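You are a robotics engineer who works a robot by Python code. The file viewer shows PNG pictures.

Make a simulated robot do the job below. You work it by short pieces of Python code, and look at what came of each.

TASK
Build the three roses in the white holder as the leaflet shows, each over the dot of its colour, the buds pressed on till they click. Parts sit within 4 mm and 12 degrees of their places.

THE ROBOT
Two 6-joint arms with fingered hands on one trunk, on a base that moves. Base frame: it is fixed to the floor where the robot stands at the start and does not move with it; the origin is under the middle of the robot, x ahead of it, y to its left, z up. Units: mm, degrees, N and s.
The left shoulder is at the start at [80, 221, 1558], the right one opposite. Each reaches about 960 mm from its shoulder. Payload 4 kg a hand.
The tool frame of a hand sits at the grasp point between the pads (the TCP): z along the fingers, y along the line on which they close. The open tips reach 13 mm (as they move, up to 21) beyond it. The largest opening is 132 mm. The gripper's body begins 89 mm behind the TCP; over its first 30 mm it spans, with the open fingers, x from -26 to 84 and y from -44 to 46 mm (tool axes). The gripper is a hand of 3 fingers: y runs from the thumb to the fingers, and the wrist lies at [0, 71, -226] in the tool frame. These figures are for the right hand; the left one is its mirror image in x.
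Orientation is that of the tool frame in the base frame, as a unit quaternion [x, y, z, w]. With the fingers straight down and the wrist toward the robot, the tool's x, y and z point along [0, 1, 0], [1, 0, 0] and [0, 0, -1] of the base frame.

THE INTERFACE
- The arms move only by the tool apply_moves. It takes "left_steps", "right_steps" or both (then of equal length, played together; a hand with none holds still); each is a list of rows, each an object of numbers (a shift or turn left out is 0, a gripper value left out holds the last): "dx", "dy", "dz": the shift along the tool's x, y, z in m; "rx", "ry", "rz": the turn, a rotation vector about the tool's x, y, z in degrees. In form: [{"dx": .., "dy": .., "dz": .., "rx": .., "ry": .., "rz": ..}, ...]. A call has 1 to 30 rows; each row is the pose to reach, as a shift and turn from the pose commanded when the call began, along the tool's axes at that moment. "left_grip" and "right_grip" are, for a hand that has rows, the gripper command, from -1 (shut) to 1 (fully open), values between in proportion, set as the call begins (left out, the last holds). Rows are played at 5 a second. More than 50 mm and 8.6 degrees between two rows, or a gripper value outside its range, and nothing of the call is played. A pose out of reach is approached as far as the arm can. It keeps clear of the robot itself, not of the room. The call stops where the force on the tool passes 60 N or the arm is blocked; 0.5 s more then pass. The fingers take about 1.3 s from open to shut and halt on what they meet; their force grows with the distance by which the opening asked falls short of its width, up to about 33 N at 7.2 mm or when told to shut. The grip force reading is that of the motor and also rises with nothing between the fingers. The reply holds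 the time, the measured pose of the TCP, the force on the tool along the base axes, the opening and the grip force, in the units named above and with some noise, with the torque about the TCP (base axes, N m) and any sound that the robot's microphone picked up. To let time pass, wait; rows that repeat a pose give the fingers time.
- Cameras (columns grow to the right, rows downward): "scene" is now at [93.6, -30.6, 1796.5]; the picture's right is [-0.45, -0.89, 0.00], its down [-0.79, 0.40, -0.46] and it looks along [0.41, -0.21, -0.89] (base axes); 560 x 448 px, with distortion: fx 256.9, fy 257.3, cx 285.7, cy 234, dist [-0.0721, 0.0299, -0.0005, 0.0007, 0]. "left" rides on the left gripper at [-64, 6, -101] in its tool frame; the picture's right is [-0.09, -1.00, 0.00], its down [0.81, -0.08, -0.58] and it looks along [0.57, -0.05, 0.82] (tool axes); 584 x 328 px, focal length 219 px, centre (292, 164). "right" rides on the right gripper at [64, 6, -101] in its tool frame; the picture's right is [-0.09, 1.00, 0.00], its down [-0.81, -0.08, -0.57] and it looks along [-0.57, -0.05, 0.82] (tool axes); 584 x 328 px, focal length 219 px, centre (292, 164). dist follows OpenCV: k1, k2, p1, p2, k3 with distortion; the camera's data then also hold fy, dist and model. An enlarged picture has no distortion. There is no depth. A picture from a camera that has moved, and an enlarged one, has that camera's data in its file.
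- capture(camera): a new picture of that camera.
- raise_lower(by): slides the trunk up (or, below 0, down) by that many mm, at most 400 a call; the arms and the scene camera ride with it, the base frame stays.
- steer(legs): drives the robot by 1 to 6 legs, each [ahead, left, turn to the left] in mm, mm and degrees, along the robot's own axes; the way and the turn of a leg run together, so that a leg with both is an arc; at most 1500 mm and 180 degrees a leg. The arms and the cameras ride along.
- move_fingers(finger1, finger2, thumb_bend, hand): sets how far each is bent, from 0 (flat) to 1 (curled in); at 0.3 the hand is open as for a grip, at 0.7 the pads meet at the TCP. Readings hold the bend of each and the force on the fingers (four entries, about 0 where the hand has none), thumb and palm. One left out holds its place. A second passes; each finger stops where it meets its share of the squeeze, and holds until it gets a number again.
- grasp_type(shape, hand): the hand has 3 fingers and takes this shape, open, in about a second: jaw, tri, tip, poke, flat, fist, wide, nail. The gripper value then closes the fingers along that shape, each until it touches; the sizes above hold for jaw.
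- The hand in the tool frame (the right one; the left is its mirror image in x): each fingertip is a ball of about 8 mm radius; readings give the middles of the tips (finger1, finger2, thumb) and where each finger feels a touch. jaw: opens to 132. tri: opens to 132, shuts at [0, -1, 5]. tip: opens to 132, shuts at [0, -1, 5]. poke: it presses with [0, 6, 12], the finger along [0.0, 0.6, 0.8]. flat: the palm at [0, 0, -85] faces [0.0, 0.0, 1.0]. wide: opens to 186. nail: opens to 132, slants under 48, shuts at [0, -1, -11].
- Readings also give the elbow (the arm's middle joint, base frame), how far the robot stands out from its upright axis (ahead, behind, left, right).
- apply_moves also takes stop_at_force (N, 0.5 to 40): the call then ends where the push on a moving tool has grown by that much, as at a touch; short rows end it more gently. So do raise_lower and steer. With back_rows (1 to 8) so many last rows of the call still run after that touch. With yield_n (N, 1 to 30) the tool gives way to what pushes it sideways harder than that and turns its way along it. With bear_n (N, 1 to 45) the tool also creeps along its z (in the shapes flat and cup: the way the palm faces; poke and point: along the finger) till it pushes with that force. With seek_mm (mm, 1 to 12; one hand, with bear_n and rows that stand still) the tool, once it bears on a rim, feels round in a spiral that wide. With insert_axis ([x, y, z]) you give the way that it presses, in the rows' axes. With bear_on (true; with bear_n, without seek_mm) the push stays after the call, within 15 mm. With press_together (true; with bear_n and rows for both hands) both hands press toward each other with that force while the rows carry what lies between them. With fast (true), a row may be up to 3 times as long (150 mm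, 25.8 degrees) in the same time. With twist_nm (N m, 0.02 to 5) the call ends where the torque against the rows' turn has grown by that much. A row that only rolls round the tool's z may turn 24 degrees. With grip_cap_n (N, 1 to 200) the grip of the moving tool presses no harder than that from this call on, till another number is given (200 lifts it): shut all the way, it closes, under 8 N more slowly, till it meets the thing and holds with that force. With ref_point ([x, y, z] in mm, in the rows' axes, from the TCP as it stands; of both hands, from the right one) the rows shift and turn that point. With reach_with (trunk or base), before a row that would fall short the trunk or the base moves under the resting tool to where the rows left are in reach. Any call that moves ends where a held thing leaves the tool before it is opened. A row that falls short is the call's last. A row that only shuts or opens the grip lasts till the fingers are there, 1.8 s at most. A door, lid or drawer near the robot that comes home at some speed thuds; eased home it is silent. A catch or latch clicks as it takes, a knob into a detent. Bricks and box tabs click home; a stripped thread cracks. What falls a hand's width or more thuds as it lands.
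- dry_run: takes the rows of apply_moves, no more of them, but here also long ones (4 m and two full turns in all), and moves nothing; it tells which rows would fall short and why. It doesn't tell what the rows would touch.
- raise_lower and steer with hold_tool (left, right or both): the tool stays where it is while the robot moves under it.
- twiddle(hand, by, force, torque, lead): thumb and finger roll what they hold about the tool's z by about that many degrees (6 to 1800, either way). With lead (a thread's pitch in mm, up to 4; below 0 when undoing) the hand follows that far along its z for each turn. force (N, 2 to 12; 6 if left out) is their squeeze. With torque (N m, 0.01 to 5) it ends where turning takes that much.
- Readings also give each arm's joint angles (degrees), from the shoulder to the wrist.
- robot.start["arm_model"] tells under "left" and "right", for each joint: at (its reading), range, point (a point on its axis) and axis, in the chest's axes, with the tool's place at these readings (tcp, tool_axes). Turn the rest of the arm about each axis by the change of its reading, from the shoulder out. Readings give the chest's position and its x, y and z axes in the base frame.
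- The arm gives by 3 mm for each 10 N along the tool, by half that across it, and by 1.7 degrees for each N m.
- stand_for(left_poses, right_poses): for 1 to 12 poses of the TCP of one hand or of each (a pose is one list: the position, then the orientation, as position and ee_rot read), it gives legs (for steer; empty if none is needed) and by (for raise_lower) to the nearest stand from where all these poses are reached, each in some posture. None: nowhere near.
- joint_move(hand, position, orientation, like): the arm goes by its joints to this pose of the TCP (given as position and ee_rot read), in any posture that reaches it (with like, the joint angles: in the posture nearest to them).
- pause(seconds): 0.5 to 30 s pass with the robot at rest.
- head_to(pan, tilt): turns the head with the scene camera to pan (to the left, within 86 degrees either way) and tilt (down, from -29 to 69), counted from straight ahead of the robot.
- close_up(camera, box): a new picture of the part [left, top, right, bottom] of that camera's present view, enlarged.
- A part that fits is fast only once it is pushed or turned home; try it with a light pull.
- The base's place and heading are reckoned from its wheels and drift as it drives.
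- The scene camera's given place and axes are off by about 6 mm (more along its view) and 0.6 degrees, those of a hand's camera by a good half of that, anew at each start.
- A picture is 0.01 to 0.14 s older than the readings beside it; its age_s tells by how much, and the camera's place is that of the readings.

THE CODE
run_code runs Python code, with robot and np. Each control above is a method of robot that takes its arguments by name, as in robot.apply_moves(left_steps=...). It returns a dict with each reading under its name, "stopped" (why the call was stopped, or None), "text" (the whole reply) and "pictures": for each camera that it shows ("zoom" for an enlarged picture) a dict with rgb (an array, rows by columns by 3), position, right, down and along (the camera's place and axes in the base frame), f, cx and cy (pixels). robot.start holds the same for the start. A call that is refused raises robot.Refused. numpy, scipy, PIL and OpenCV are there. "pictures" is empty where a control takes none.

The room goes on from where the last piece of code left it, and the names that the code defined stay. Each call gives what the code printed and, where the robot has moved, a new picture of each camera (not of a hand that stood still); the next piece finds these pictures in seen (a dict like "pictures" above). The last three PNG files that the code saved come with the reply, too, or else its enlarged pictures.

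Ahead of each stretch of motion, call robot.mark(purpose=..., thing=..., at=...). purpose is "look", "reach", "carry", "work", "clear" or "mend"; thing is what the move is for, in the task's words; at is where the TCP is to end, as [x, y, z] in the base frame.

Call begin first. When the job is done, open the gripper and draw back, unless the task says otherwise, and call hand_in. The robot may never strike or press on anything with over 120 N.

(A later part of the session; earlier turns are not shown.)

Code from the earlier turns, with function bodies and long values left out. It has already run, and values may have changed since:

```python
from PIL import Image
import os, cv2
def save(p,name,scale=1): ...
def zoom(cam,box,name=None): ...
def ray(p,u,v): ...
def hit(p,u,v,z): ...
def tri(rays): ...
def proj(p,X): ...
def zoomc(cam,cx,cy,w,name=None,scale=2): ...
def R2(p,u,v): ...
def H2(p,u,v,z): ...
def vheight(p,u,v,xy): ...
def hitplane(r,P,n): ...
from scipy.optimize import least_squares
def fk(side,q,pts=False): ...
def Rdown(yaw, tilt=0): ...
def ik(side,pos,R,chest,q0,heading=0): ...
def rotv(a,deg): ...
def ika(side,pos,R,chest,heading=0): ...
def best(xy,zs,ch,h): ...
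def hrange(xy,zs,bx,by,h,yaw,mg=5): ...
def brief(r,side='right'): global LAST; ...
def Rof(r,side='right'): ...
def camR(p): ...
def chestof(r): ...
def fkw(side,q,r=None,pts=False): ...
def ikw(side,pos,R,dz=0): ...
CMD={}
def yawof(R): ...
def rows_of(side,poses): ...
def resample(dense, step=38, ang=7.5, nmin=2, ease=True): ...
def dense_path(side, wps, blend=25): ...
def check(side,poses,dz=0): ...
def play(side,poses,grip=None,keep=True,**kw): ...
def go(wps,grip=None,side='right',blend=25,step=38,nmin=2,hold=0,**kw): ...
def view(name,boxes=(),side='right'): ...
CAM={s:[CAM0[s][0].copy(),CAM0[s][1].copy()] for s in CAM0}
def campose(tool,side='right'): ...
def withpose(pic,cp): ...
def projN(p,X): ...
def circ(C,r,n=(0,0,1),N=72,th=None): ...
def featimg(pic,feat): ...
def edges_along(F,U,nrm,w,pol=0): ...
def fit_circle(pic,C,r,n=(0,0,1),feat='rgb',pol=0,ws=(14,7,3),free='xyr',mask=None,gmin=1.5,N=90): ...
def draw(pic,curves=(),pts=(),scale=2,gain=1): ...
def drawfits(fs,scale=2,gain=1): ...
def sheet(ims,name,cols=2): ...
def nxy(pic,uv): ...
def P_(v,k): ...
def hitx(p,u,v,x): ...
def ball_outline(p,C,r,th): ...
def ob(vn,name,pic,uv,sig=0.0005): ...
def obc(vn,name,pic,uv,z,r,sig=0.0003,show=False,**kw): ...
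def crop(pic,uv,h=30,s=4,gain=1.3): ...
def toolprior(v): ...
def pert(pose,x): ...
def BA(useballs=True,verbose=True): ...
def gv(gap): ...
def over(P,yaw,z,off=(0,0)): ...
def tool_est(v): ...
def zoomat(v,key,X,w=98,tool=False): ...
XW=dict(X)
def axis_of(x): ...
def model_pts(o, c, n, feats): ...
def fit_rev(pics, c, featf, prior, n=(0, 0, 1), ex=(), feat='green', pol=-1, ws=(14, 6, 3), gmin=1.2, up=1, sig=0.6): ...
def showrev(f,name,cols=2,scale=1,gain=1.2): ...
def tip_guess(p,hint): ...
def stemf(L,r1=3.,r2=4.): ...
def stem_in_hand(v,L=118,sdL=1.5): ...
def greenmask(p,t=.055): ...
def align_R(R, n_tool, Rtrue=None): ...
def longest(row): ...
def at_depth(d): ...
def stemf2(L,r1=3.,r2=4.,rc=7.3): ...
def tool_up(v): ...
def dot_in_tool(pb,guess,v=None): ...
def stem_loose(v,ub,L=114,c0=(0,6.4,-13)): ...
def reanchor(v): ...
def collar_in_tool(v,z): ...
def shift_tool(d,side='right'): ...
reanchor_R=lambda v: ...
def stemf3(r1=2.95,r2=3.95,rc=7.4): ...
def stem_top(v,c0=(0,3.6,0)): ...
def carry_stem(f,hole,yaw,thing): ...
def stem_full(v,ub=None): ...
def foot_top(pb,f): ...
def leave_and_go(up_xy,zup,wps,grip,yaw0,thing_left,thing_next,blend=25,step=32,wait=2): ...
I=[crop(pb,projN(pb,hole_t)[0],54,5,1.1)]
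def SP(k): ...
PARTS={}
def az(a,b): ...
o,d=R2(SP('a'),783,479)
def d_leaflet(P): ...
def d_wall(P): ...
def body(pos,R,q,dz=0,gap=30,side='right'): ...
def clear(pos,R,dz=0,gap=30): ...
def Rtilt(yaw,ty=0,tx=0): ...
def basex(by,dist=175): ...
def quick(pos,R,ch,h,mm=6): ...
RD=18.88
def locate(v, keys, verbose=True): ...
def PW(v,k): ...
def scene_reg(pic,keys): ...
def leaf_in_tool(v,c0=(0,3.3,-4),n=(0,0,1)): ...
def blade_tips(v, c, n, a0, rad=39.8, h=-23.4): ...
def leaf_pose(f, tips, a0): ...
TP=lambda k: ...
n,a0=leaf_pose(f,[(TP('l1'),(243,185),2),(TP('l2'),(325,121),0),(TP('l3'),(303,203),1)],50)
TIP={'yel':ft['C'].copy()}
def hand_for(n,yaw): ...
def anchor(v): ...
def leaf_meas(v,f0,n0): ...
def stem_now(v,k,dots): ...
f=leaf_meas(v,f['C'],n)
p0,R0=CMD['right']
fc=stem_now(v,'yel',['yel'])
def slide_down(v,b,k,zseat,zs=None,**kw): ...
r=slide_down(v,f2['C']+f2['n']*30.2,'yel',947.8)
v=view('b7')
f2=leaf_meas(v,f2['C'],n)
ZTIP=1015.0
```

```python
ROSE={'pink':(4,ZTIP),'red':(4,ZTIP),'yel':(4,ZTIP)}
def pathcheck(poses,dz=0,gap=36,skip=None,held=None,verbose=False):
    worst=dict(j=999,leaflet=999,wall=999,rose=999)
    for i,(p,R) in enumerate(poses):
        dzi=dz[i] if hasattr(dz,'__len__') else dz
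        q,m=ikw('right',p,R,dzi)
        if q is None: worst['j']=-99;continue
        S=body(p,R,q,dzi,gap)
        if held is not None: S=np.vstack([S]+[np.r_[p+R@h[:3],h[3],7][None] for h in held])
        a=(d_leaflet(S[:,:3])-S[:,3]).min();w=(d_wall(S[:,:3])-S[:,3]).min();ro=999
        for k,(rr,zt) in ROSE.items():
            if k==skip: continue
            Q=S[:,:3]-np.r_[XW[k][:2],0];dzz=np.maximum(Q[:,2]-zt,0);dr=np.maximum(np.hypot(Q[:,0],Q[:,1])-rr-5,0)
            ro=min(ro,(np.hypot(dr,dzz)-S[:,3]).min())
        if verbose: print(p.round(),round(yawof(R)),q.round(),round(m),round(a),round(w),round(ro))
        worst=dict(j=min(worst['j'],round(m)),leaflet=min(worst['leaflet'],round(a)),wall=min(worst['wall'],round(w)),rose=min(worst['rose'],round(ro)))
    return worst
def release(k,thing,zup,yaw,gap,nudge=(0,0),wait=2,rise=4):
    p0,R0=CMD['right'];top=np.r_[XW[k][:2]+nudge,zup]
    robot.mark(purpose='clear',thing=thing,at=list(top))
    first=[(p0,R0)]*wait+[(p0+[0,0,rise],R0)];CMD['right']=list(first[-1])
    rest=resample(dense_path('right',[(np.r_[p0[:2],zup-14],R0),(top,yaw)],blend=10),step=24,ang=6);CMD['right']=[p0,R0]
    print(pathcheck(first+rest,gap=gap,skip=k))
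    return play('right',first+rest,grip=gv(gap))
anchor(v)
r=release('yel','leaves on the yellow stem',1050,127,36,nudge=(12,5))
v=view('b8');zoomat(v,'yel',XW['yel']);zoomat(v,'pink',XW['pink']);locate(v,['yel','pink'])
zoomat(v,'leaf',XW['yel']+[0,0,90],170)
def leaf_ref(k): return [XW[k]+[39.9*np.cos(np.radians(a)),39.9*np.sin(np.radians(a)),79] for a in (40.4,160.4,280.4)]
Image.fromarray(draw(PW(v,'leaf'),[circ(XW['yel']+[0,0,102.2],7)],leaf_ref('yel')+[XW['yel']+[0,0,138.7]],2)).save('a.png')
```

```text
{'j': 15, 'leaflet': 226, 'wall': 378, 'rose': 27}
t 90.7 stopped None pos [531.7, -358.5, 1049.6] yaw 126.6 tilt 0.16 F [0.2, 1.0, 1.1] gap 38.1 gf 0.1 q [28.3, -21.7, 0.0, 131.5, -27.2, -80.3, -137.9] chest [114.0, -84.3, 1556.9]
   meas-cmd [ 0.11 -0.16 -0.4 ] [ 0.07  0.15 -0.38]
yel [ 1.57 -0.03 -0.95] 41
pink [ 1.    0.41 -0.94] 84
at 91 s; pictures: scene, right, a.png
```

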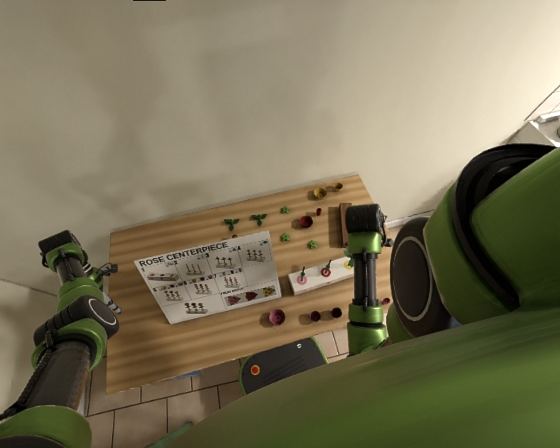

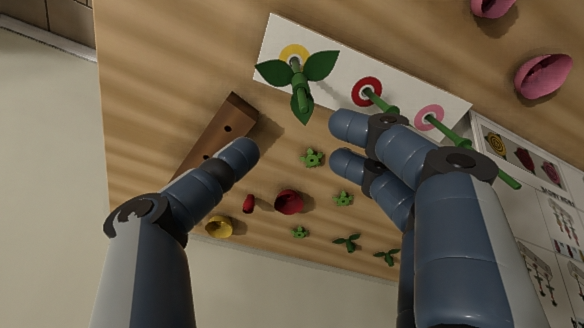

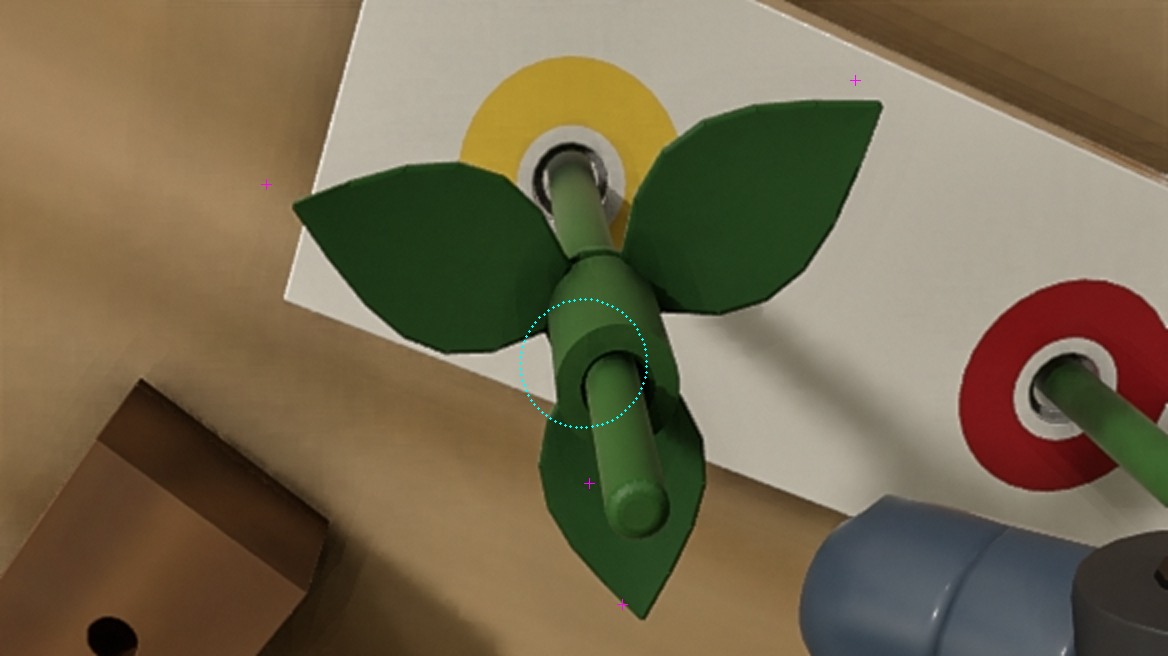

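```python
anchor(v)
hv=over(PARTS['leaf2'],168,885,(0,4))
wps=[((640,-265,1058),146),((770,-105,985),164),hv]
ps=resample(dense_path('right',wps,blend=[60,50]),step=38)
print(pathcheck(ps+[over(PARTS['leaf2'],168,z,(0,4)) for z in (865,846.5)],skip='yel',verbose=True))
print(robot.dry_run(right_steps=rows_of('right',ps+[over(PARTS['leaf2'],168,846.5,(0,4))]))['text'])
```

```text
[ 547. -345. 1052.] 130 [  25.  -20.    0.  130.  -27.  -81. -138.] 17 214 361 48
[ 575. -321. 1054.] 135 [  20.  -16.    0.  128.  -27.  -82. -139.] 19 188 328 50
[ 604. -296. 1055.] 140 [  16.  -12.    0.  125.  -27.  -82. -140.] 22 162 293 62
[ 631. -270. 1053.] 144 [  13.   -8.    0.  121.  -26.  -82. -141.] 26 137 258 82
[ 657. -243. 1047.] 148 [   9.   -4.    0.  116.  -26.  -81. -141.] 31 113 226 106
[ 680. -215. 1035.] 152 [   6.   -1.    0.  110.  -26.  -79. -140.] 32 93 197 132
[ 703. -188. 1023.] 155 [   4.    3.    0.  104.  -26.  -76. -139.] 33 82 169 123
[ 725. -160. 1010.] 158 [   1.    7.    0.   98.  -26.  -73. -139.] 33 83 141 114
[ 747. -133.  997.] 161 [  -1.   11.    0.   90.  -26.  -70. -138.] 34 95 114 110
[ 767. -106.  978.] 163 [  -3.   14.    0.   82.  -26.  -65. -137.] 35 80 90 108
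[781. -84. 951.] 165 [  -4.   18.    0.   72.  -28.  -60. -134.] 38 61 72 106
[791. -64. 920.] 167 [  -6.   22.    0.   61.  -30.  -54. -130.] 42 44 59 107
[798. -48. 896.] 168 [  -7.   26.    0.   50.  -33.  -48. -125.] 47 33 48 114
[802. -41. 885.] 168 [  -7.   29.    0.   44.  -35.  -45. -122.] 42 32 44 120
[802. -41. 865.] 168 [  -7.   32.    0.   35.  -39.  -40. -117.] 33 26 44 125
[802. -41. 846.] 168 [  -7.   37.    0.   21.  -46.  -34. -108.] 19 28 44 141
{'j': 17, 'leaflet': 26, 'wall': 44, 'rose': 48}
every row is in reach
right fingertips at the last pose, as now bent (base frame): [[774.0, -46.0, 841.0], [779.0, -22.0, 841.0], [830.0, -45.0, 842.0]]
at 91 s; pictures: scene
```

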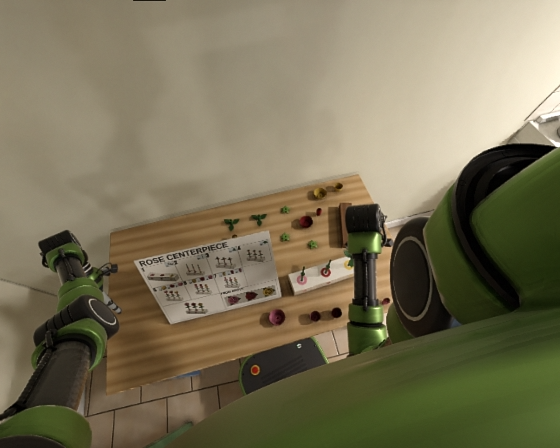

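```python
robot.mark(purpose='reach',thing='leaves for the red rose',at=list(over(PARTS['leaf2'],168,846.5,(0,4))[0]))
r=play('right',ps)
print(r['right_elbow'],fkw('right',r['right_joint angles'],pts=True)[2][3])
def find_top(v,Xw,rad,w=98,feat='rgb',gmin=.6):
    # top circle of a part that stands on the table, near Xw; the dark bore gives the start
    v['tool']=tool_est(v);zoomat(v,'c',Xw,w);p=PW(v,'c')
    g_=cv2.GaussianBlur(p['rgb'].max(2),(0,0),6);u=projN(p,Xw)[0].astype(int);h=45
    y0,x0=max(u[1]-h,0),max(u[0]-h,0);sub=g_[y0:u[1]+h,x0:u[0]+h];m=(sub<sub.min()+10).astype(np.uint8);n_,lab=cv2.connectedComponents(m)
    i,j=np.unravel_index(sub.argmin(),sub.shape);ys,xs=np.nonzero(lab==lab[i,j]);uv=(xs.mean()+x0,ys.mean()+y0+3)
    f=fit_circle(p,hit(p,*uv,Xw[2]),rad,feat=feat,free='xy',ws=(12,7),gmin=gmin)
    f=fit_circle(p,f['C'],rad,feat=feat,free='xyz',ws=(6,4,2),gmin=gmin);print('top at',f['C'],'off',f['C']-Xw,f['inl']);return f
v=view('c0');f=find_top(v,PARTS['leaf2'],6.98);Image.fromarray(drawfits([f],1,1.3)).save('a.png')
zoomc('scene',275,225,130,'b.png',1)
```

```text
t 94.3 stopped None pos [802.7, -37.7, 885.8] yaw 168.1 tilt 0.11 F [0.1, 0.2, -0.8] gap 38.1 gf 0.1 q [-7.7, 28.6, 0.0, 44.6, -34.9, -45.7, -122.0] chest [114.5, -84.9, 1558.3]
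   meas-cmd [0.8  3.65 0.8 ] [-0.09 -0.07  0.07]
[447.3, -169.4, 1246.8] [ 449.12 -169.66 1247.3 ]
top at [800.33 -40.79 851.06] off [ 2.34 -0.26  0.26] 85
at 94 s; pictures: scene, right, a.png, b.png
```

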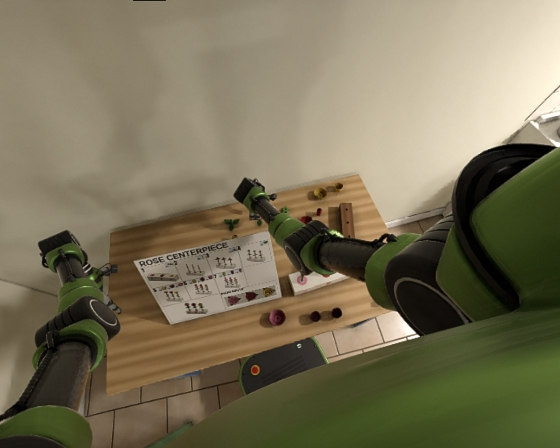

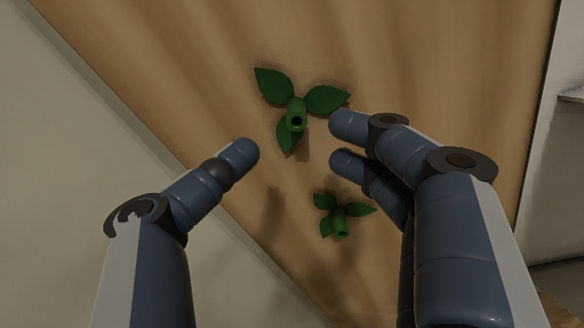

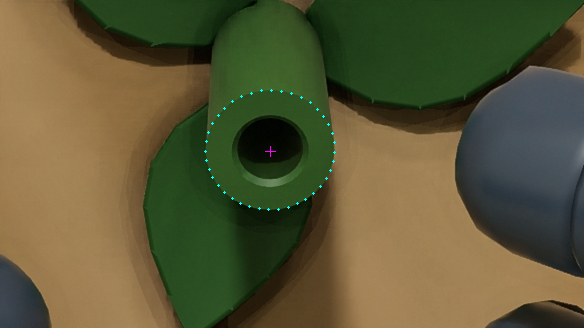

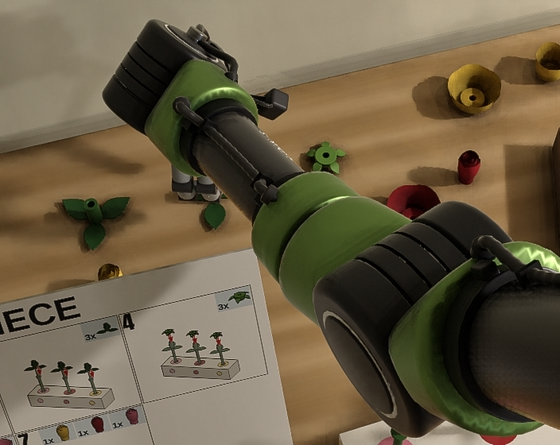

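```python
anchor(v);Cw=f['C'].copy()
g=over(Cw,168,Cw[2]-4.6,(0,4.3))
r=go([g],step=14)
v=view('c1');f=leaf_in_tool(v,(0,4.3,-4.6));I=[drawfits([f],1,1.3)]
d=f['C']-[0,4.3,-4.6];print(d,r['right_elbow'])
if f['inl']>60 and np.linalg.norm(d)<4:
    r=play('right',[shift_tool(d*.8)]*6,grip=-1,grip_cap_n=7.5)
    print(r['right_finger forces'],r.get('right_touch'),r['right_fingertips'])
    v=view('c2');p=zoomat(v,'c',(0,5,-5),110,True);I.append(p['rgb']);save(v['full'],'b.png',2)
sheet(I,'a.png')
```

```text
Traceback (most recent call last):
  File "code87", line 3, in <module>
    r=go([g],step=14)
  File "code20", line 65, in go
    assert m>1,('joint margin',m)
           ^^^
AssertionError: ('joint margin', np.float64(-50.04054682653447))
at 94 s; pictures: none, as the robot has not moved
```

```python
for y in (170,173,176,179,182):
    g=over(Cw,y,Cw[2]-4.6,(0,4.3));print(y,ikw('right',*g),clear(*g),clear(g[0]+[0,0,15],g[1]))
g=over(Cw,176,Cw[2]-4.6,(0,4.3));print(robot.dry_run(right_steps=rows_of('right',[g]))['text'])
```

```text
170 (array([  -6.99,   38.89,    0.  ,   18.15,  -47.07,  -31.66, -107.95]), np.float64(16.153340788175612)) (16, 33, 'fore', 42, 'thumb') (30, 28, 'fore', 42, 'thumb')
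173 (array([  -6.69,   37.14,    0.  ,   21.6 ,  -43.61,  -30.86, -114.06]), np.float64(19.597029914833357)) (20, 29, 'fore', 41, 'thumb') (32, 26, 'fore', 41, 'thumb')
176 (array([  -6.37,   35.94,    0.  ,   23.9 ,  -40.43,  -29.77, -119.72]), np.float64(21.897413624686532)) (22, 26, 'fore', 40, 'thumb') (33, 25, 'fore', 40, 'thumb')
179 (array([  -6.03,   35.02,    0.  ,   25.64,  -37.13,  -28.6 , -125.4 ]), np.float64(23.643460423532837)) (24, 25, 'fore', 39, 'thumb') (34, 25, 'fore', 39, 'thumb')
182 (array([  -5.69,   34.28,    0.  ,   27.03,  -33.59,  -27.43, -131.26]), np.float64(25.02572183039049)) (25, 24, 'fore', 39, 'thumb') (34, 25, 'fore', 39, 'thumb')
every row is in reach
right fingertips at the last pose, as now bent (base frame): [[778.0, -51.0, 841.0], [779.0, -27.0, 841.0], [832.0, -43.0, 842.0]]
at 94 s; pictures: scene
```

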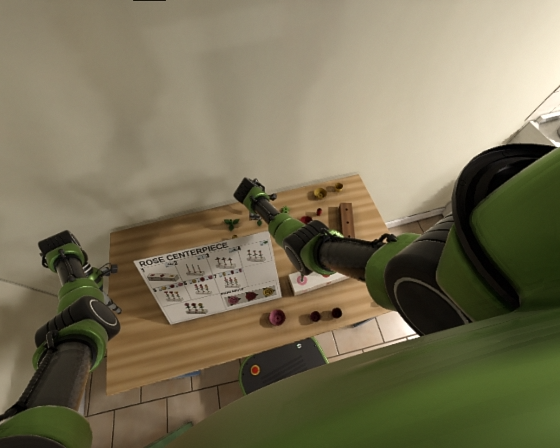

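```python
g=over(Cw,175,Cw[2]-4.6,(0,4.3))
r=go([g],step=12)
v=view('c1');f=leaf_in_tool(v,(0,4.3,-4.6));I=[drawfits([f],1,1.3)]
d=f['C']-[0,4.3,-4.6];print(d,r['right_elbow'])
if f['inl']>60 and np.linalg.norm(d)<4:
    d[2]=min(d[2],0)
    r=play('right',[shift_tool(d*.8)]*6,grip=-1,grip_cap_n=7.5)
    print(r['right_finger forces'],r.get('right_touch'),r['right_fingertips'])
    v=view('c2');p=zoomat(v,'c',(0,5,-5),110,True);I.append(p['rgb'])
sheet(I,'a.png')
```

```text
t 96.4 stopped None pos [805.9, -41.1, 847.1] yaw 175.1 tilt 0.36 F [0.2, -0.2, 0.6] gap 38.1 gf 0.0 q [-6.3, 34.2, 0.0, 27.6, -38.3, -31.7, -121.3] chest [114.7, -84.7, 1558.3]
   meas-cmd [1.29 0.06 0.64] [0.33 0.15 0.06]
tube top [-1.58  4.96 -4.73] 84
[-1.58  0.66 -0.13] [477.9, -160.7, 1270.5]
t 98.2 stopped None pos [805.1, -40.7, 845.8] yaw 175.1 tilt 0.47 F [-0.2, -0.1, -0.2] gap 5.3 gf 7.4 q [-6.4, 34.4, 0.0, 27.1, -38.6, -31.6, -120.9] chest [114.7, -84.6, 1558.2]
   meas-cmd [ 0.9  -0.85 -0.76] [0.42 0.23 0.06]
[2.2, 1.6, 0.0, 0.0, 3.8, 0.0] [[6.0, 3.8, 4.9], [-6.8, 5.3, 4.8], [1.2, -4.8, 3.7]] [[12.2, 7.9, 5.2], [-12.5, 8.3, 5.4], [-0.2, -12.0, 3.9]]
at 98 s; pictures: scene, right, a.png
```

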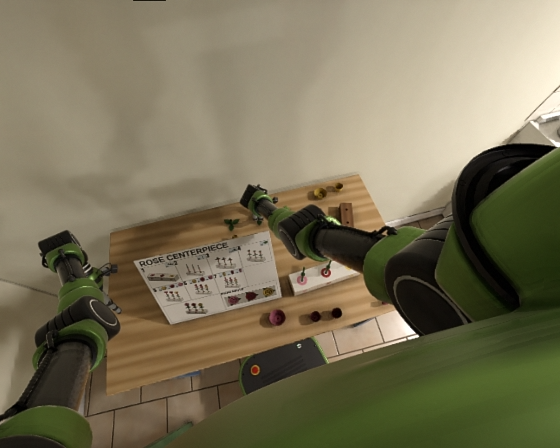

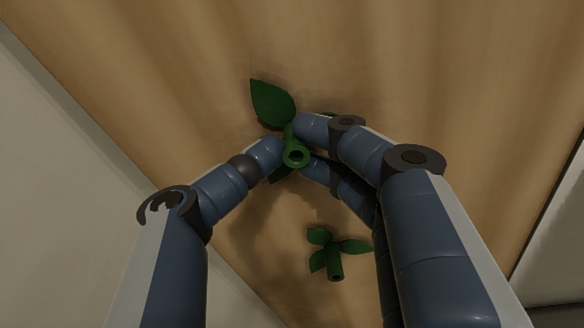

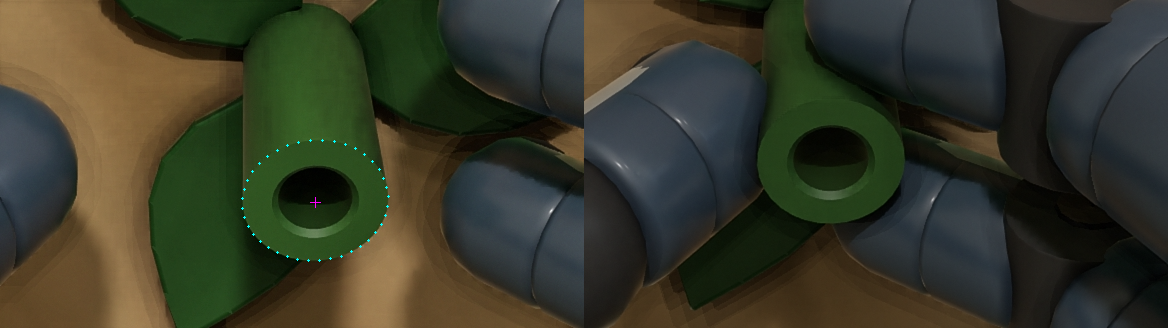

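```python
def leaf_dir(v,f,uv_full):
    # angle of a blade whose tip is at uv_full in the full picture
    n=-f['n'];pf=withpose(v['full'],CAM['right']);X_=hitplane(ray(pf,*uv_full),f['C']-n*23.2,n);d=X_-(f['C']-n*23.2)
    a=np.degrees(np.arctan2(d[1],d[0]));print('blade',round(a,1),'r',np.linalg.norm(d));return a
f=leaf_meas(v,hit(withpose(v['z']['c'],CAM['right']),246,162,-4.7),np.array([0,0,-1.]))
a0=leaf_dir(v,f,(250.5,78));n=-f['n']
def yaw_for(a0,lo,per=120,tgt=40.4): return lo+(tgt-90+a0-lo)%per
yaw=yaw_for(a0,80);print(yaw)
TIP['red']=XW['red']+[-6.1,4.1,138.7]
b=f['C']-n*30.2;Rn=hand_for(n,yaw);h=(TIP['red']+[0,0,17]-Rn@b,Rn);p0,R0=CMD['right']
ps=resample(dense_path('right',[(p0+[0,-2,45],R0),((765,-110,985),168),((640,-235,1062),162),(h[0]+[25,5,6],Rn),h],blend=[20,50,50,12]),step=36)
print(len(ps),pathcheck(ps,gap=10,skip='red',held=[(0,0,22,0)]))
print([(p.round(),round(yawof(R))) for p,R in ps[-7:]],ikw('right',*h))
```

```text
top [ 0.8   0.79 -5.5 ] up [0.88 1.  ] 83 0.24
blade -29.4 r 39.85102277360924
160.98227570773986
16 {'j': 9, 'leaflet': 26, 'wall': 44, 'rose': 65}
[(array([ 660., -214., 1049.]), 163), (array([ 633., -231., 1058.]), 162), (array([ 601., -243., 1062.]), 162), (array([ 568., -251., 1062.]), 161), (array([ 535., -258., 1063.]), 161), (array([ 509., -263., 1059.]), 161), (array([ 497., -265., 1057.]), 161)] (array([  11.  ,  -31.  ,    0.  ,  138.39,  -18.46,  -72.6 , -152.65]), np.float64(8.606991642600462))
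at 98 s; pictures: 403_zoom.png
```

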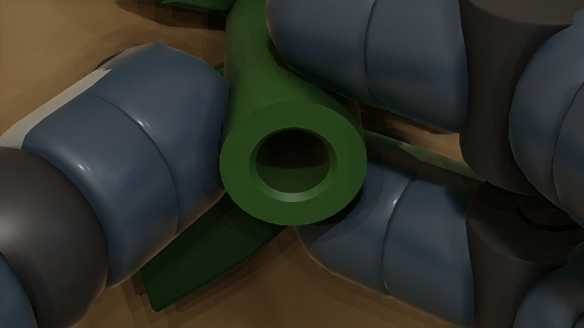

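```python
t_=robot.dry_run(right_steps=rows_of('right',ps))['text'];print(t_[:200]);assert t_.startswith('every row')
robot.mark(purpose='carry',thing='leaves onto the red stem',at=list(h[0]))
r=play('right',ps+[ps[-1]]);print(r['right_finger forces'],r.get('right_touch'),r['right_fingertips'])
v=view('c3');f=leaf_meas(v,f['C'],n);fc=stem_now(v,'red',['red'])
zoomat(v,'tip',TIP['red']);pt=PW(v,'tip')
sheet([drawfits([f],1),drawfits([fc],1),draw(pt,[circ(TIP['red'],1.95,N=20)],[],1,1.3),v['z']['red']['rgb']],'a.png')
```

```text
every row is in reach
right fingertips at the last pose, as now bent (base frame): [[487.0, -275.0, 1051.0], [494.0, -253.0, 1051.0], [509.0, -270.0, 1051.0]]
t 102.8 stopped None pos [499.1, -267.7, 1055.0] yaw 161.2 tilt 1.31 F [-0.1, 0.2, 0.2] gap 5.0 gf 7.5 q [12.0, -31.3, 0.0, 138.5, -17.6, -72.2, -153.9] chest [112.9, -86.0, 1557.6]
   meas-cmd [ 1.79 -2.22 -1.64] [ 0.05 -0.01  0.21]
[4.2, 2.8, 0.0, 0.0, 5.8, 0.0] [[6.7, 3.7, 5.2], [-6.4, 5.5, 5.4], [1.2, -4.3, 4.2]] [[12.2, 7.9, 5.2], [-12.5, 8.3, 5.4], [-0.1, -10.6, 3.8]]
top [ 1.14  2.08 -5.81] up [0.99 4.01] 83 0.22
red [ 1.68  2.25 -1.46] 74
collar [-3.6   2.77 70.3 ] 42 tool-cmd [-1.19 -3.93  0.39]
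at 103 s; pictures: scene, right, a.png
```

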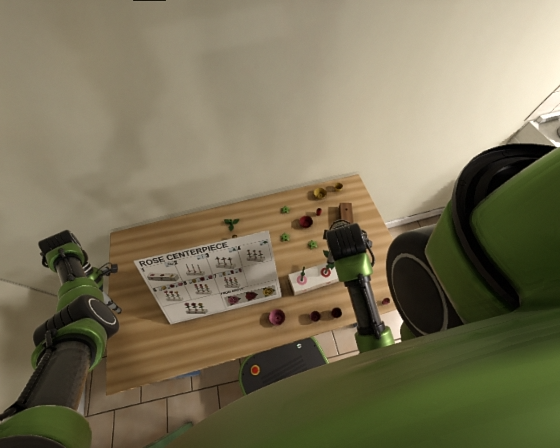

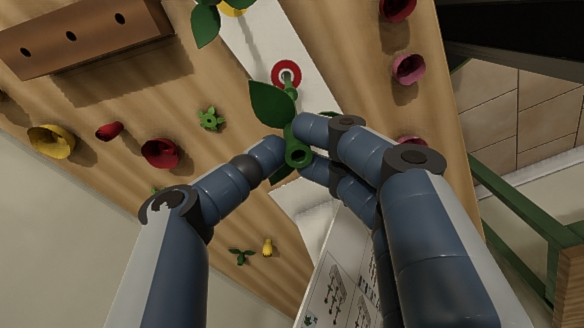

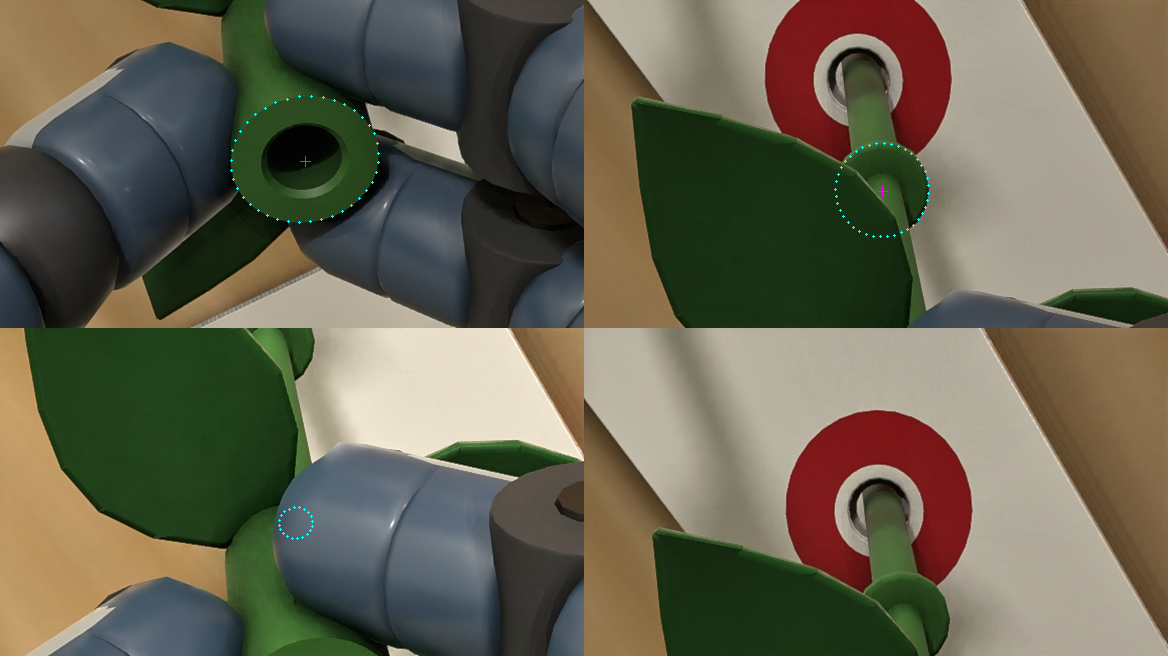

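```python
TIP['red']=XW['red']+[-6.3,4.6,138.7]
n=-f['n'];a0=leaf_dir(v,f,(248.5,80));yaw=yaw_for(a0,80);print(yaw)
anchor(v);b=f['C']-n*30.2;Rn=hand_for(n,yaw);h=(TIP['red']+[0,0,4]-Rn@b,Rn)
r=play('right',resample(dense_path('right',[h]),step=7,ang=3)+[h])
v=view('c4');f=leaf_meas(v,f['C'],n);fc=stem_now(v,'red',['red']);n=-f['n'];b=f['C']-n*30.2
e=v['tool'][0]+v['tool'][1]@b-TIP['red'];print('bore - tip',e,'axis',v['tool'][1]@n*57.3)
sheet([drawfits([f],1),drawfits([fc],1)],'a.png')
def thread(v,e,depth=9):
    p0,R0=CMD['right'];D=e[2]+depth;c=np.r_[-e[:2],0]
    zs=[0]*(1 if np.hypot(*e[:2])>.7 else 0)+[max(e[2]-2,0),e[2]-.5,e[2]+1,e[2]+2.5]+list(np.linspace(e[2]+2.5,D,max(2,int(np.ceil((depth-2.5)/2.3))+1))[1:])
    return play('right',[(p0+c-[0,0,z],R0) for z in zs],stop_at_force=3)
if np.hypot(*e[:2])<2.5 and 1.5<e[2]<7:
    r=thread(v,e);print(r['right_finger forces'])
    v=view('c5');f2=leaf_meas(v,f['C'],n);fc=stem_now(v,'red',['red'])
    print('bore - tip',v['tool'][0]+v['tool'][1]@(f2['C']+f2['n']*30.2)-TIP['red'])
```

```text
blade -31.2 r 39.639489419382635
159.16246347827737
t 104.0 stopped None pos [498.8, -262.1, 1042.2] yaw 159.1 tilt 4.30 F [0.3, 0.5, 0.0] gap 5.0 gf 7.3 q [11.9, -29.0, 0.0, 135.5, -17.2, -75.0, -152.0] chest [113.0, -86.0, 1557.6]
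   meas-cmd [ 0.64  2.95 -1.  ] [ 0.36  0.11 -0.05]
top [ 1.09  2.08 -5.72] up [1.26 4.24] 84 0.2
red [ 1.24  0.4  -1.29] 65
collar [-3.69  2.97 70.3 ] 31 tool-cmd [-0.55  1.13 -0.21]
bore - tip [-0.38  1.35  3.71] axis [-0.29 -0.35 57.3 ]
t 106.0 stopped None pos [500.1, -263.9, 1029.1] yaw 159.1 tilt 4.38 F [0.1, 1.0, 0.7] gap 4.9 gf 5.3 q [12.2, -29.1, 0.0, 133.4, -17.3, -72.8, -151.5] chest [112.9, -86.0, 1557.6]
   meas-cmd [ 1.56  2.5  -1.39] [ 0.45  0.17 -0.05]
[3.8, 2.2, 0.1, 0.0, 4.5, 0.0]
top [ 0.61  1.43 -5.79] up [-2.37  1.98] 86 0.25
red [ 1.04 -0.5  -0.85] 60
collar [-3.75  2.6  70.3 ] 24 tool-cmd [-0.1   1.86 -0.44]
bore - tip [-0.58 -0.42 -9.15]
at 106 s; pictures: scene, right, a.png
```

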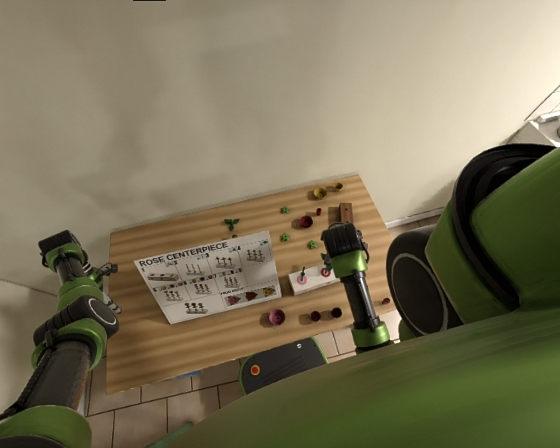

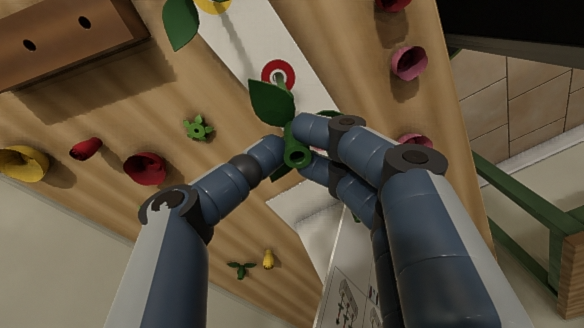

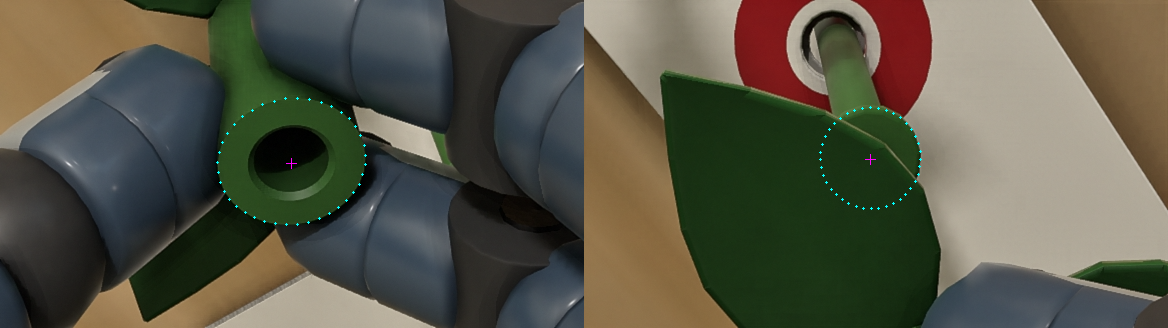

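```python
def slide_down(v,b,k,zseat,gp=None,**kw):
    p0,R0=CMD['right'];W=lambda x:v['tool'][0]+v['tool'][1]@x;bw=W(b);gw=bw if gp is None else W(gp)
    d=np.r_[XW[k][:2]-gw[:2],0];D=bw[2]-zseat;print('slide',d,D)
    n_=max(1,int(np.ceil((D-3)/4.8)));zs=list(np.linspace(0,D-3,n_+1)[1:])+[D-1.2,D]
    return play('right',[(p0+d*min(1,z/min(22,D))-[0,0,z],R0) for z in zs],stop_at_force=3,**kw)
ZCOL=876.3+72
r=slide_down(v,f2['C']+f2['n']*30.2,'red',ZCOL+.6,gp=f2['C']+f2['n']*10.5)
print(r['right_finger forces'],r.get('right_touch'))
v=view('c6');f2=leaf_meas(v,f2['C'],n);zoomat(v,'red',XW['red']);locate(v,['red'])
W=lambda x:v['tool'][0]+v['tool'][1]@x
print('bore - dot',W(f2['C']+f2['n']*30.2)-XW['red'],W(f2['C'])-XW['red'])
save(v['full'],'a.png',2)
```

```text
slide [ 5.8  -4.95  0.  ] 56.905675707128694
t 109.1 stopped None pos [505.4, -268.2, 972.3] yaw 159.1 tilt 4.30 F [-1.0, 0.5, 1.9] gap 6.1 gf 5.7 q [13.9, -28.9, 0.0, 123.7, -17.5, -63.3, -150.2] chest [112.8, -86.0, 1557.7]
   meas-cmd [ 1.07  3.15 -1.29] [ 0.36  0.11 -0.05]
[3.6, 2.4, 0.0, 0.0, 4.3, 0.0] [[7.3, 4.1, 4.3], [-6.3, 6.7, 5.0], [1.5, -4.6, 4.3]]
top [ 0.82  1.98 -6.2 ] up [-0.29  4.23] 75 0.24
red [ 1.58  0.27 -0.48] 54
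bore - dot [-0.26 -0.52 72.53] [ -0.1    0.06 102.73]
at 109 s; pictures: scene, right, a.png
```

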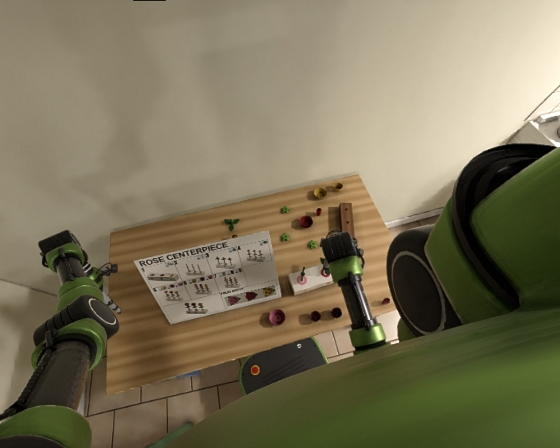

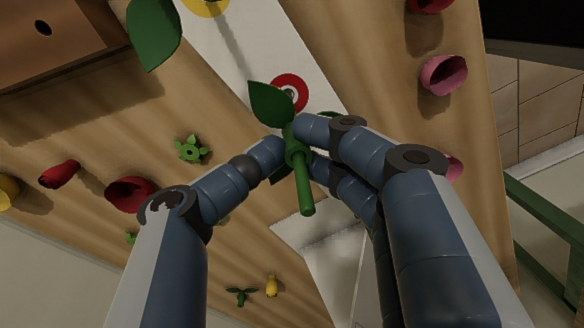

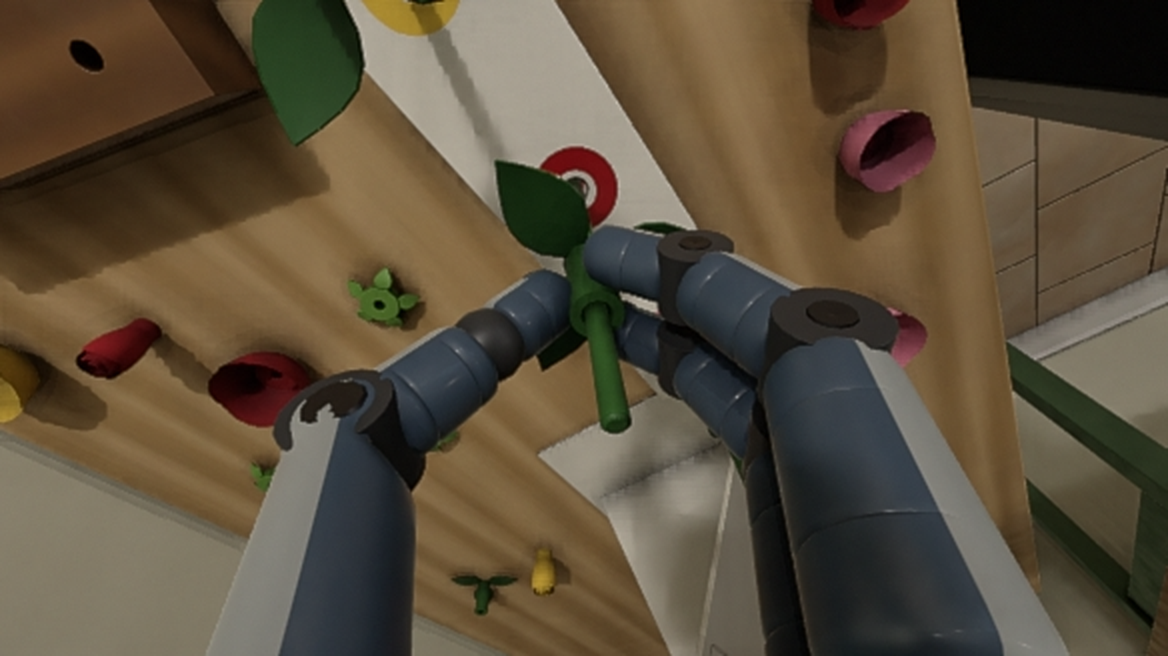

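```python
anchor(v)
robot.mark(purpose='clear',thing='leaves on the red stem',at=list(CMD['right'][0]))
r=play('right',[tuple(CMD['right'])]*2,grip=-1,grip_cap_n=1);print(r['right_finger forces'],r['right_fingertips'])
r=release('red','leaves on the red stem',1052,159,24,nudge=(14,12))
v=view('c7');zoomat(v,'yel',XW['yel']);zoomat(v,'red',XW['red']);locate(v,['yel','red'])
zoomat(v,'leaf',XW['red']+[0,0,90],170)
Image.fromarray(draw(PW(v,'leaf'),[circ(XW['red']+[0,0,102.2],7)],leaf_ref('red')+[XW['red']+[0,0,138.7]],2)).save('a.png')
```

```text
t 110.1 stopped None pos [505.3, -268.1, 972.6] yaw 159.1 tilt 4.30 F [-0.3, 0.1, 2.3] gap 4.3 gf 1.4 q [13.9, -28.9, 0.0, 123.8, -17.5, -63.3, -150.2] chest [112.7, -85.9, 1557.7]
   meas-cmd [ 1.18  1.73 -0.05] [ 0.19  0.06 -0.04]
[2.0, 1.6, 0.0, 0.1, 1.6, 0.0] [[12.4, 8.3, 6.1], [-11.4, 8.7, 5.0], [0.1, -11.9, 3.4]]
{'j': 11, 'leaflet': 153, 'wall': 363, 'rose': 46}
t 113.0 stopped None pos [517.7, -257.0, 1053.1] yaw 159.1 tilt 0.00 F [-0.2, 0.2, -0.3] gap 25.3 gf 0.0 q [9.3, -28.3, 0.0, 136.2, -20.4, -73.2, -148.9] chest [112.9, -86.1, 1557.6]
   meas-cmd [1.17 1.02 1.1 ] [-0.   -0.    0.06]
Traceback (most recent call last):
  File "code94", line 5, in <module>
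    v=view('c7');zoomat(v,'yel',XW['yel']);zoomat(v,'red',XW['red']);locate(v,['yel','red'])
                                                                     ~~~~~~^^^^^^^^^^^^^^^^^
  File "code71", line 7, in locate
    if verbose: print(k,f['C']-XW[k],f['inl'])
                        ~^^^^^
TypeError: 'NoneType' object is not subscriptable
at 113 s; pictures: scene, right, 431_zoom.png, 432_zoom.png
```

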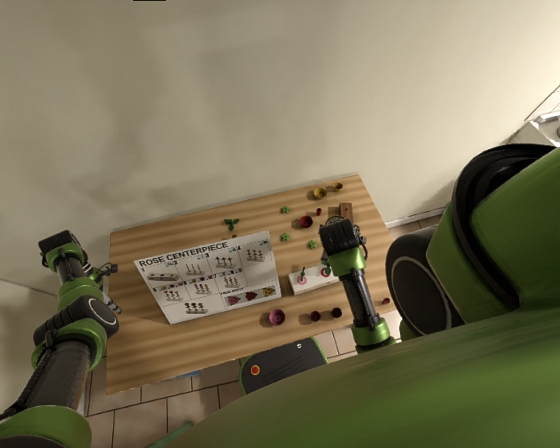

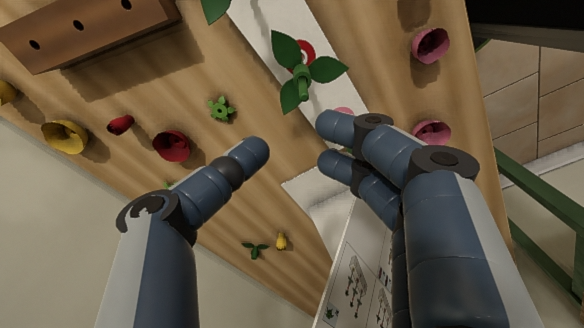

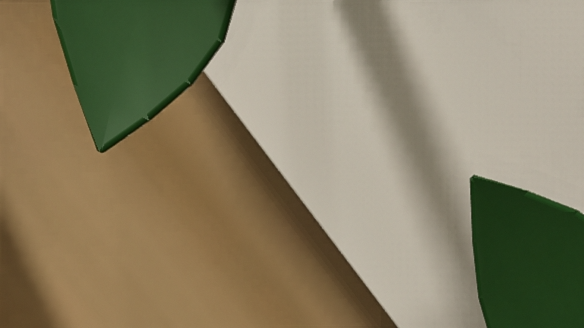

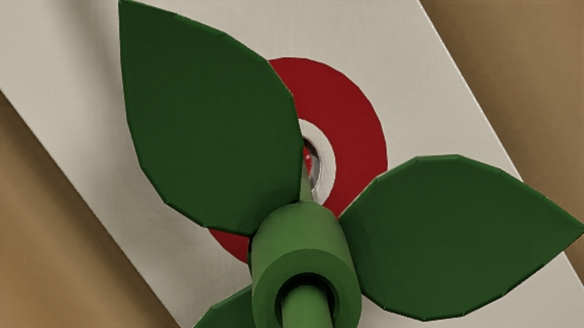

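```python
ZH=876.26
hc=[H2(SP('c'),*uv,ZH) for uv in ((122,381),(906,137),(998,328),(192,586))]
eh=(XW['yel']-XW['pink'])/np.linalg.norm(XW['yel']-XW['pink']);eh[2]=0;nh=np.cross([0,0,1],eh)
print([((c-XW['red'])@eh).round(1) for c in hc],[((c-XW['red'])@nh).round(1) for c in hc])
HL,HW=135.0,35.0
def holder_samples(N=60):
    P=[];Nn=[]
    for s in (1,-1):
        for t in np.linspace(-HL+3,HL-3,N*2): P.append(XW['red']+eh*t+nh*s*HW);Nn.append(nh*s)
        for t in np.linspace(-HW+3,HW-3,N//2): P.append(XW['red']+nh*t+eh*s*HL);Nn.append(eh*s)
    kind=[0]*len(P)
    for k in ('pink','red','yel'):
        for rr,kk in ((RD,1),(9.03,2)):
            C_=circ(XW[k],rr,N=60 if kk==1 else 36);P+=list(C_);Nn+=list((C_-XW[k])/rr);kind+=[kk]*len(C_)
    return np.array(P),np.array(Nn),np.array(kind)
HP,HN,HK=holder_samples()
def locate2(v,targets=None,show=None,verbose=True):
    p0,R=tool_est(v);cp=campose((p0,R));pics=[]
    pf=withpose(v['full'],cp);cand=targets or [XW['red']+eh*t for t in (-115,-95,-45,0,45,95,115)]
    U=projN(pf,np.array(cand));done=[]
    for i,u in enumerate(U):
        if 15<u[0]<570 and -15<u[1]<175 and all(np.linalg.norm(u-d)>45 for d in done):
            key='h%d'%i
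            if key not in v['z']: v['z'][key]=zoomc('right',u[0],u[1],160)
            pics.append(withpose(v['z'][key],cp));done.append(u)
    x=np.zeros(3);Fs=[]
    for p in pics:
        im=cv2.GaussianBlur(p['rgb'].astype(np.float32),(0,0),.8);sat=(im.max(2)-im.min(2))/(im.max(2)+10)
        bad=((im[...,1]>im[...,0]+2)|(im[...,2]>im[...,0]+6)|((sat<.12)&(im.max(2)<105))).astype(np.uint8)
        Fs.append((sat[...,None]*255,cv2.dilate(bad,np.ones((7,7),np.uint8))))
    facing=((cp[0]-HP)*HN).sum(1)<3   # only edges seen against the table
    use=(HK>0)|facing
    for w in (18,8,4,2.5):
        D=[]
        for p,(F,bad) in zip(pics,Fs):
            U=projN(p,HP+x);Tn=projN(p,HP+x+np.cross([0,0,1],HN)*.1)-U;nr=np.c_[Tn[:,1],-Tn[:,0]];nr/=np.linalg.norm(nr,axis=1)[:,None]
            o=projN(p,HP+x+HN*.1)-U;nr*=np.sign((nr*o).sum(1))[:,None];nr[HK==1]*=-1
            E,g=edges_along(F,U,nr,w,1);Ei=np.clip(E.astype(int),0,[583,327]);m=(g>6)&use&(bad[Ei[:,1],Ei[:,0]]==0)
            D.append((E,nr,m))
        f=lambda x:np.concatenate([((projN(p,HP+x)-E)*nr).sum(1)[m] for p,(E,nr,m) in zip(pics,D)])
        sc=max(.5,w/5)
        ff=lambda x:np.r_[(lambda e:np.sign(e)*np.sqrt(np.log1p(e*e)))(f(x)/sc)*.5,x/2.5]
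        s=least_squares(ff,x);x=s.x
    e=f(x);sd=np.sqrt(np.diag(np.linalg.inv(s.jac.T@s.jac)))
    v['tool']=(p0-x,R)
    if verbose: print('locate: corr',-x,'sd',sd,'inl',(abs(e)<1).sum(),'/',len(e),'tool-cmd',v['tool'][0]-v['cmd'][0])
    if show:
        I=[]
        for p,(E,nr,m) in zip(pics,D):
            im=draw(p,[],[],1)
            for a in E[m]: cv2.circle(im,(int(a[0]),int(a[1])),2,(255,0,0),-1)
            for a in projN(p,HP+x): cv2.circle(im,(int(a[0]),int(a[1])),1,(0,255,255),-1)
            I.append(im)
        sheet(I,show)
    return v['tool']
locate2(v,show='b.png')
zoomat(v,'leaf',XW['red']+[0,0,90],170)
Image.fromarray(draw(PW(v,'leaf'),[circ(XW['red']+[0,0,102.2],7)],leaf_ref('red')+[XW['red']+[0,0,138.7]],2)).save('a.png')
```

```text
[np.float64(-134.8), np.float64(134.3), np.float64(134.4), np.float64(-134.6)] [np.float64(34.1), np.float64(34.1), np.float64(-34.5), np.float64(-34.1)]
locate: corr [-1.43 -0.81 -0.32] sd [0.03 0.1  0.18] inl 273 / 294 tool-cmd [-0.97 -0.66 -0.17]
at 113 s; pictures: b.png, a.png
```

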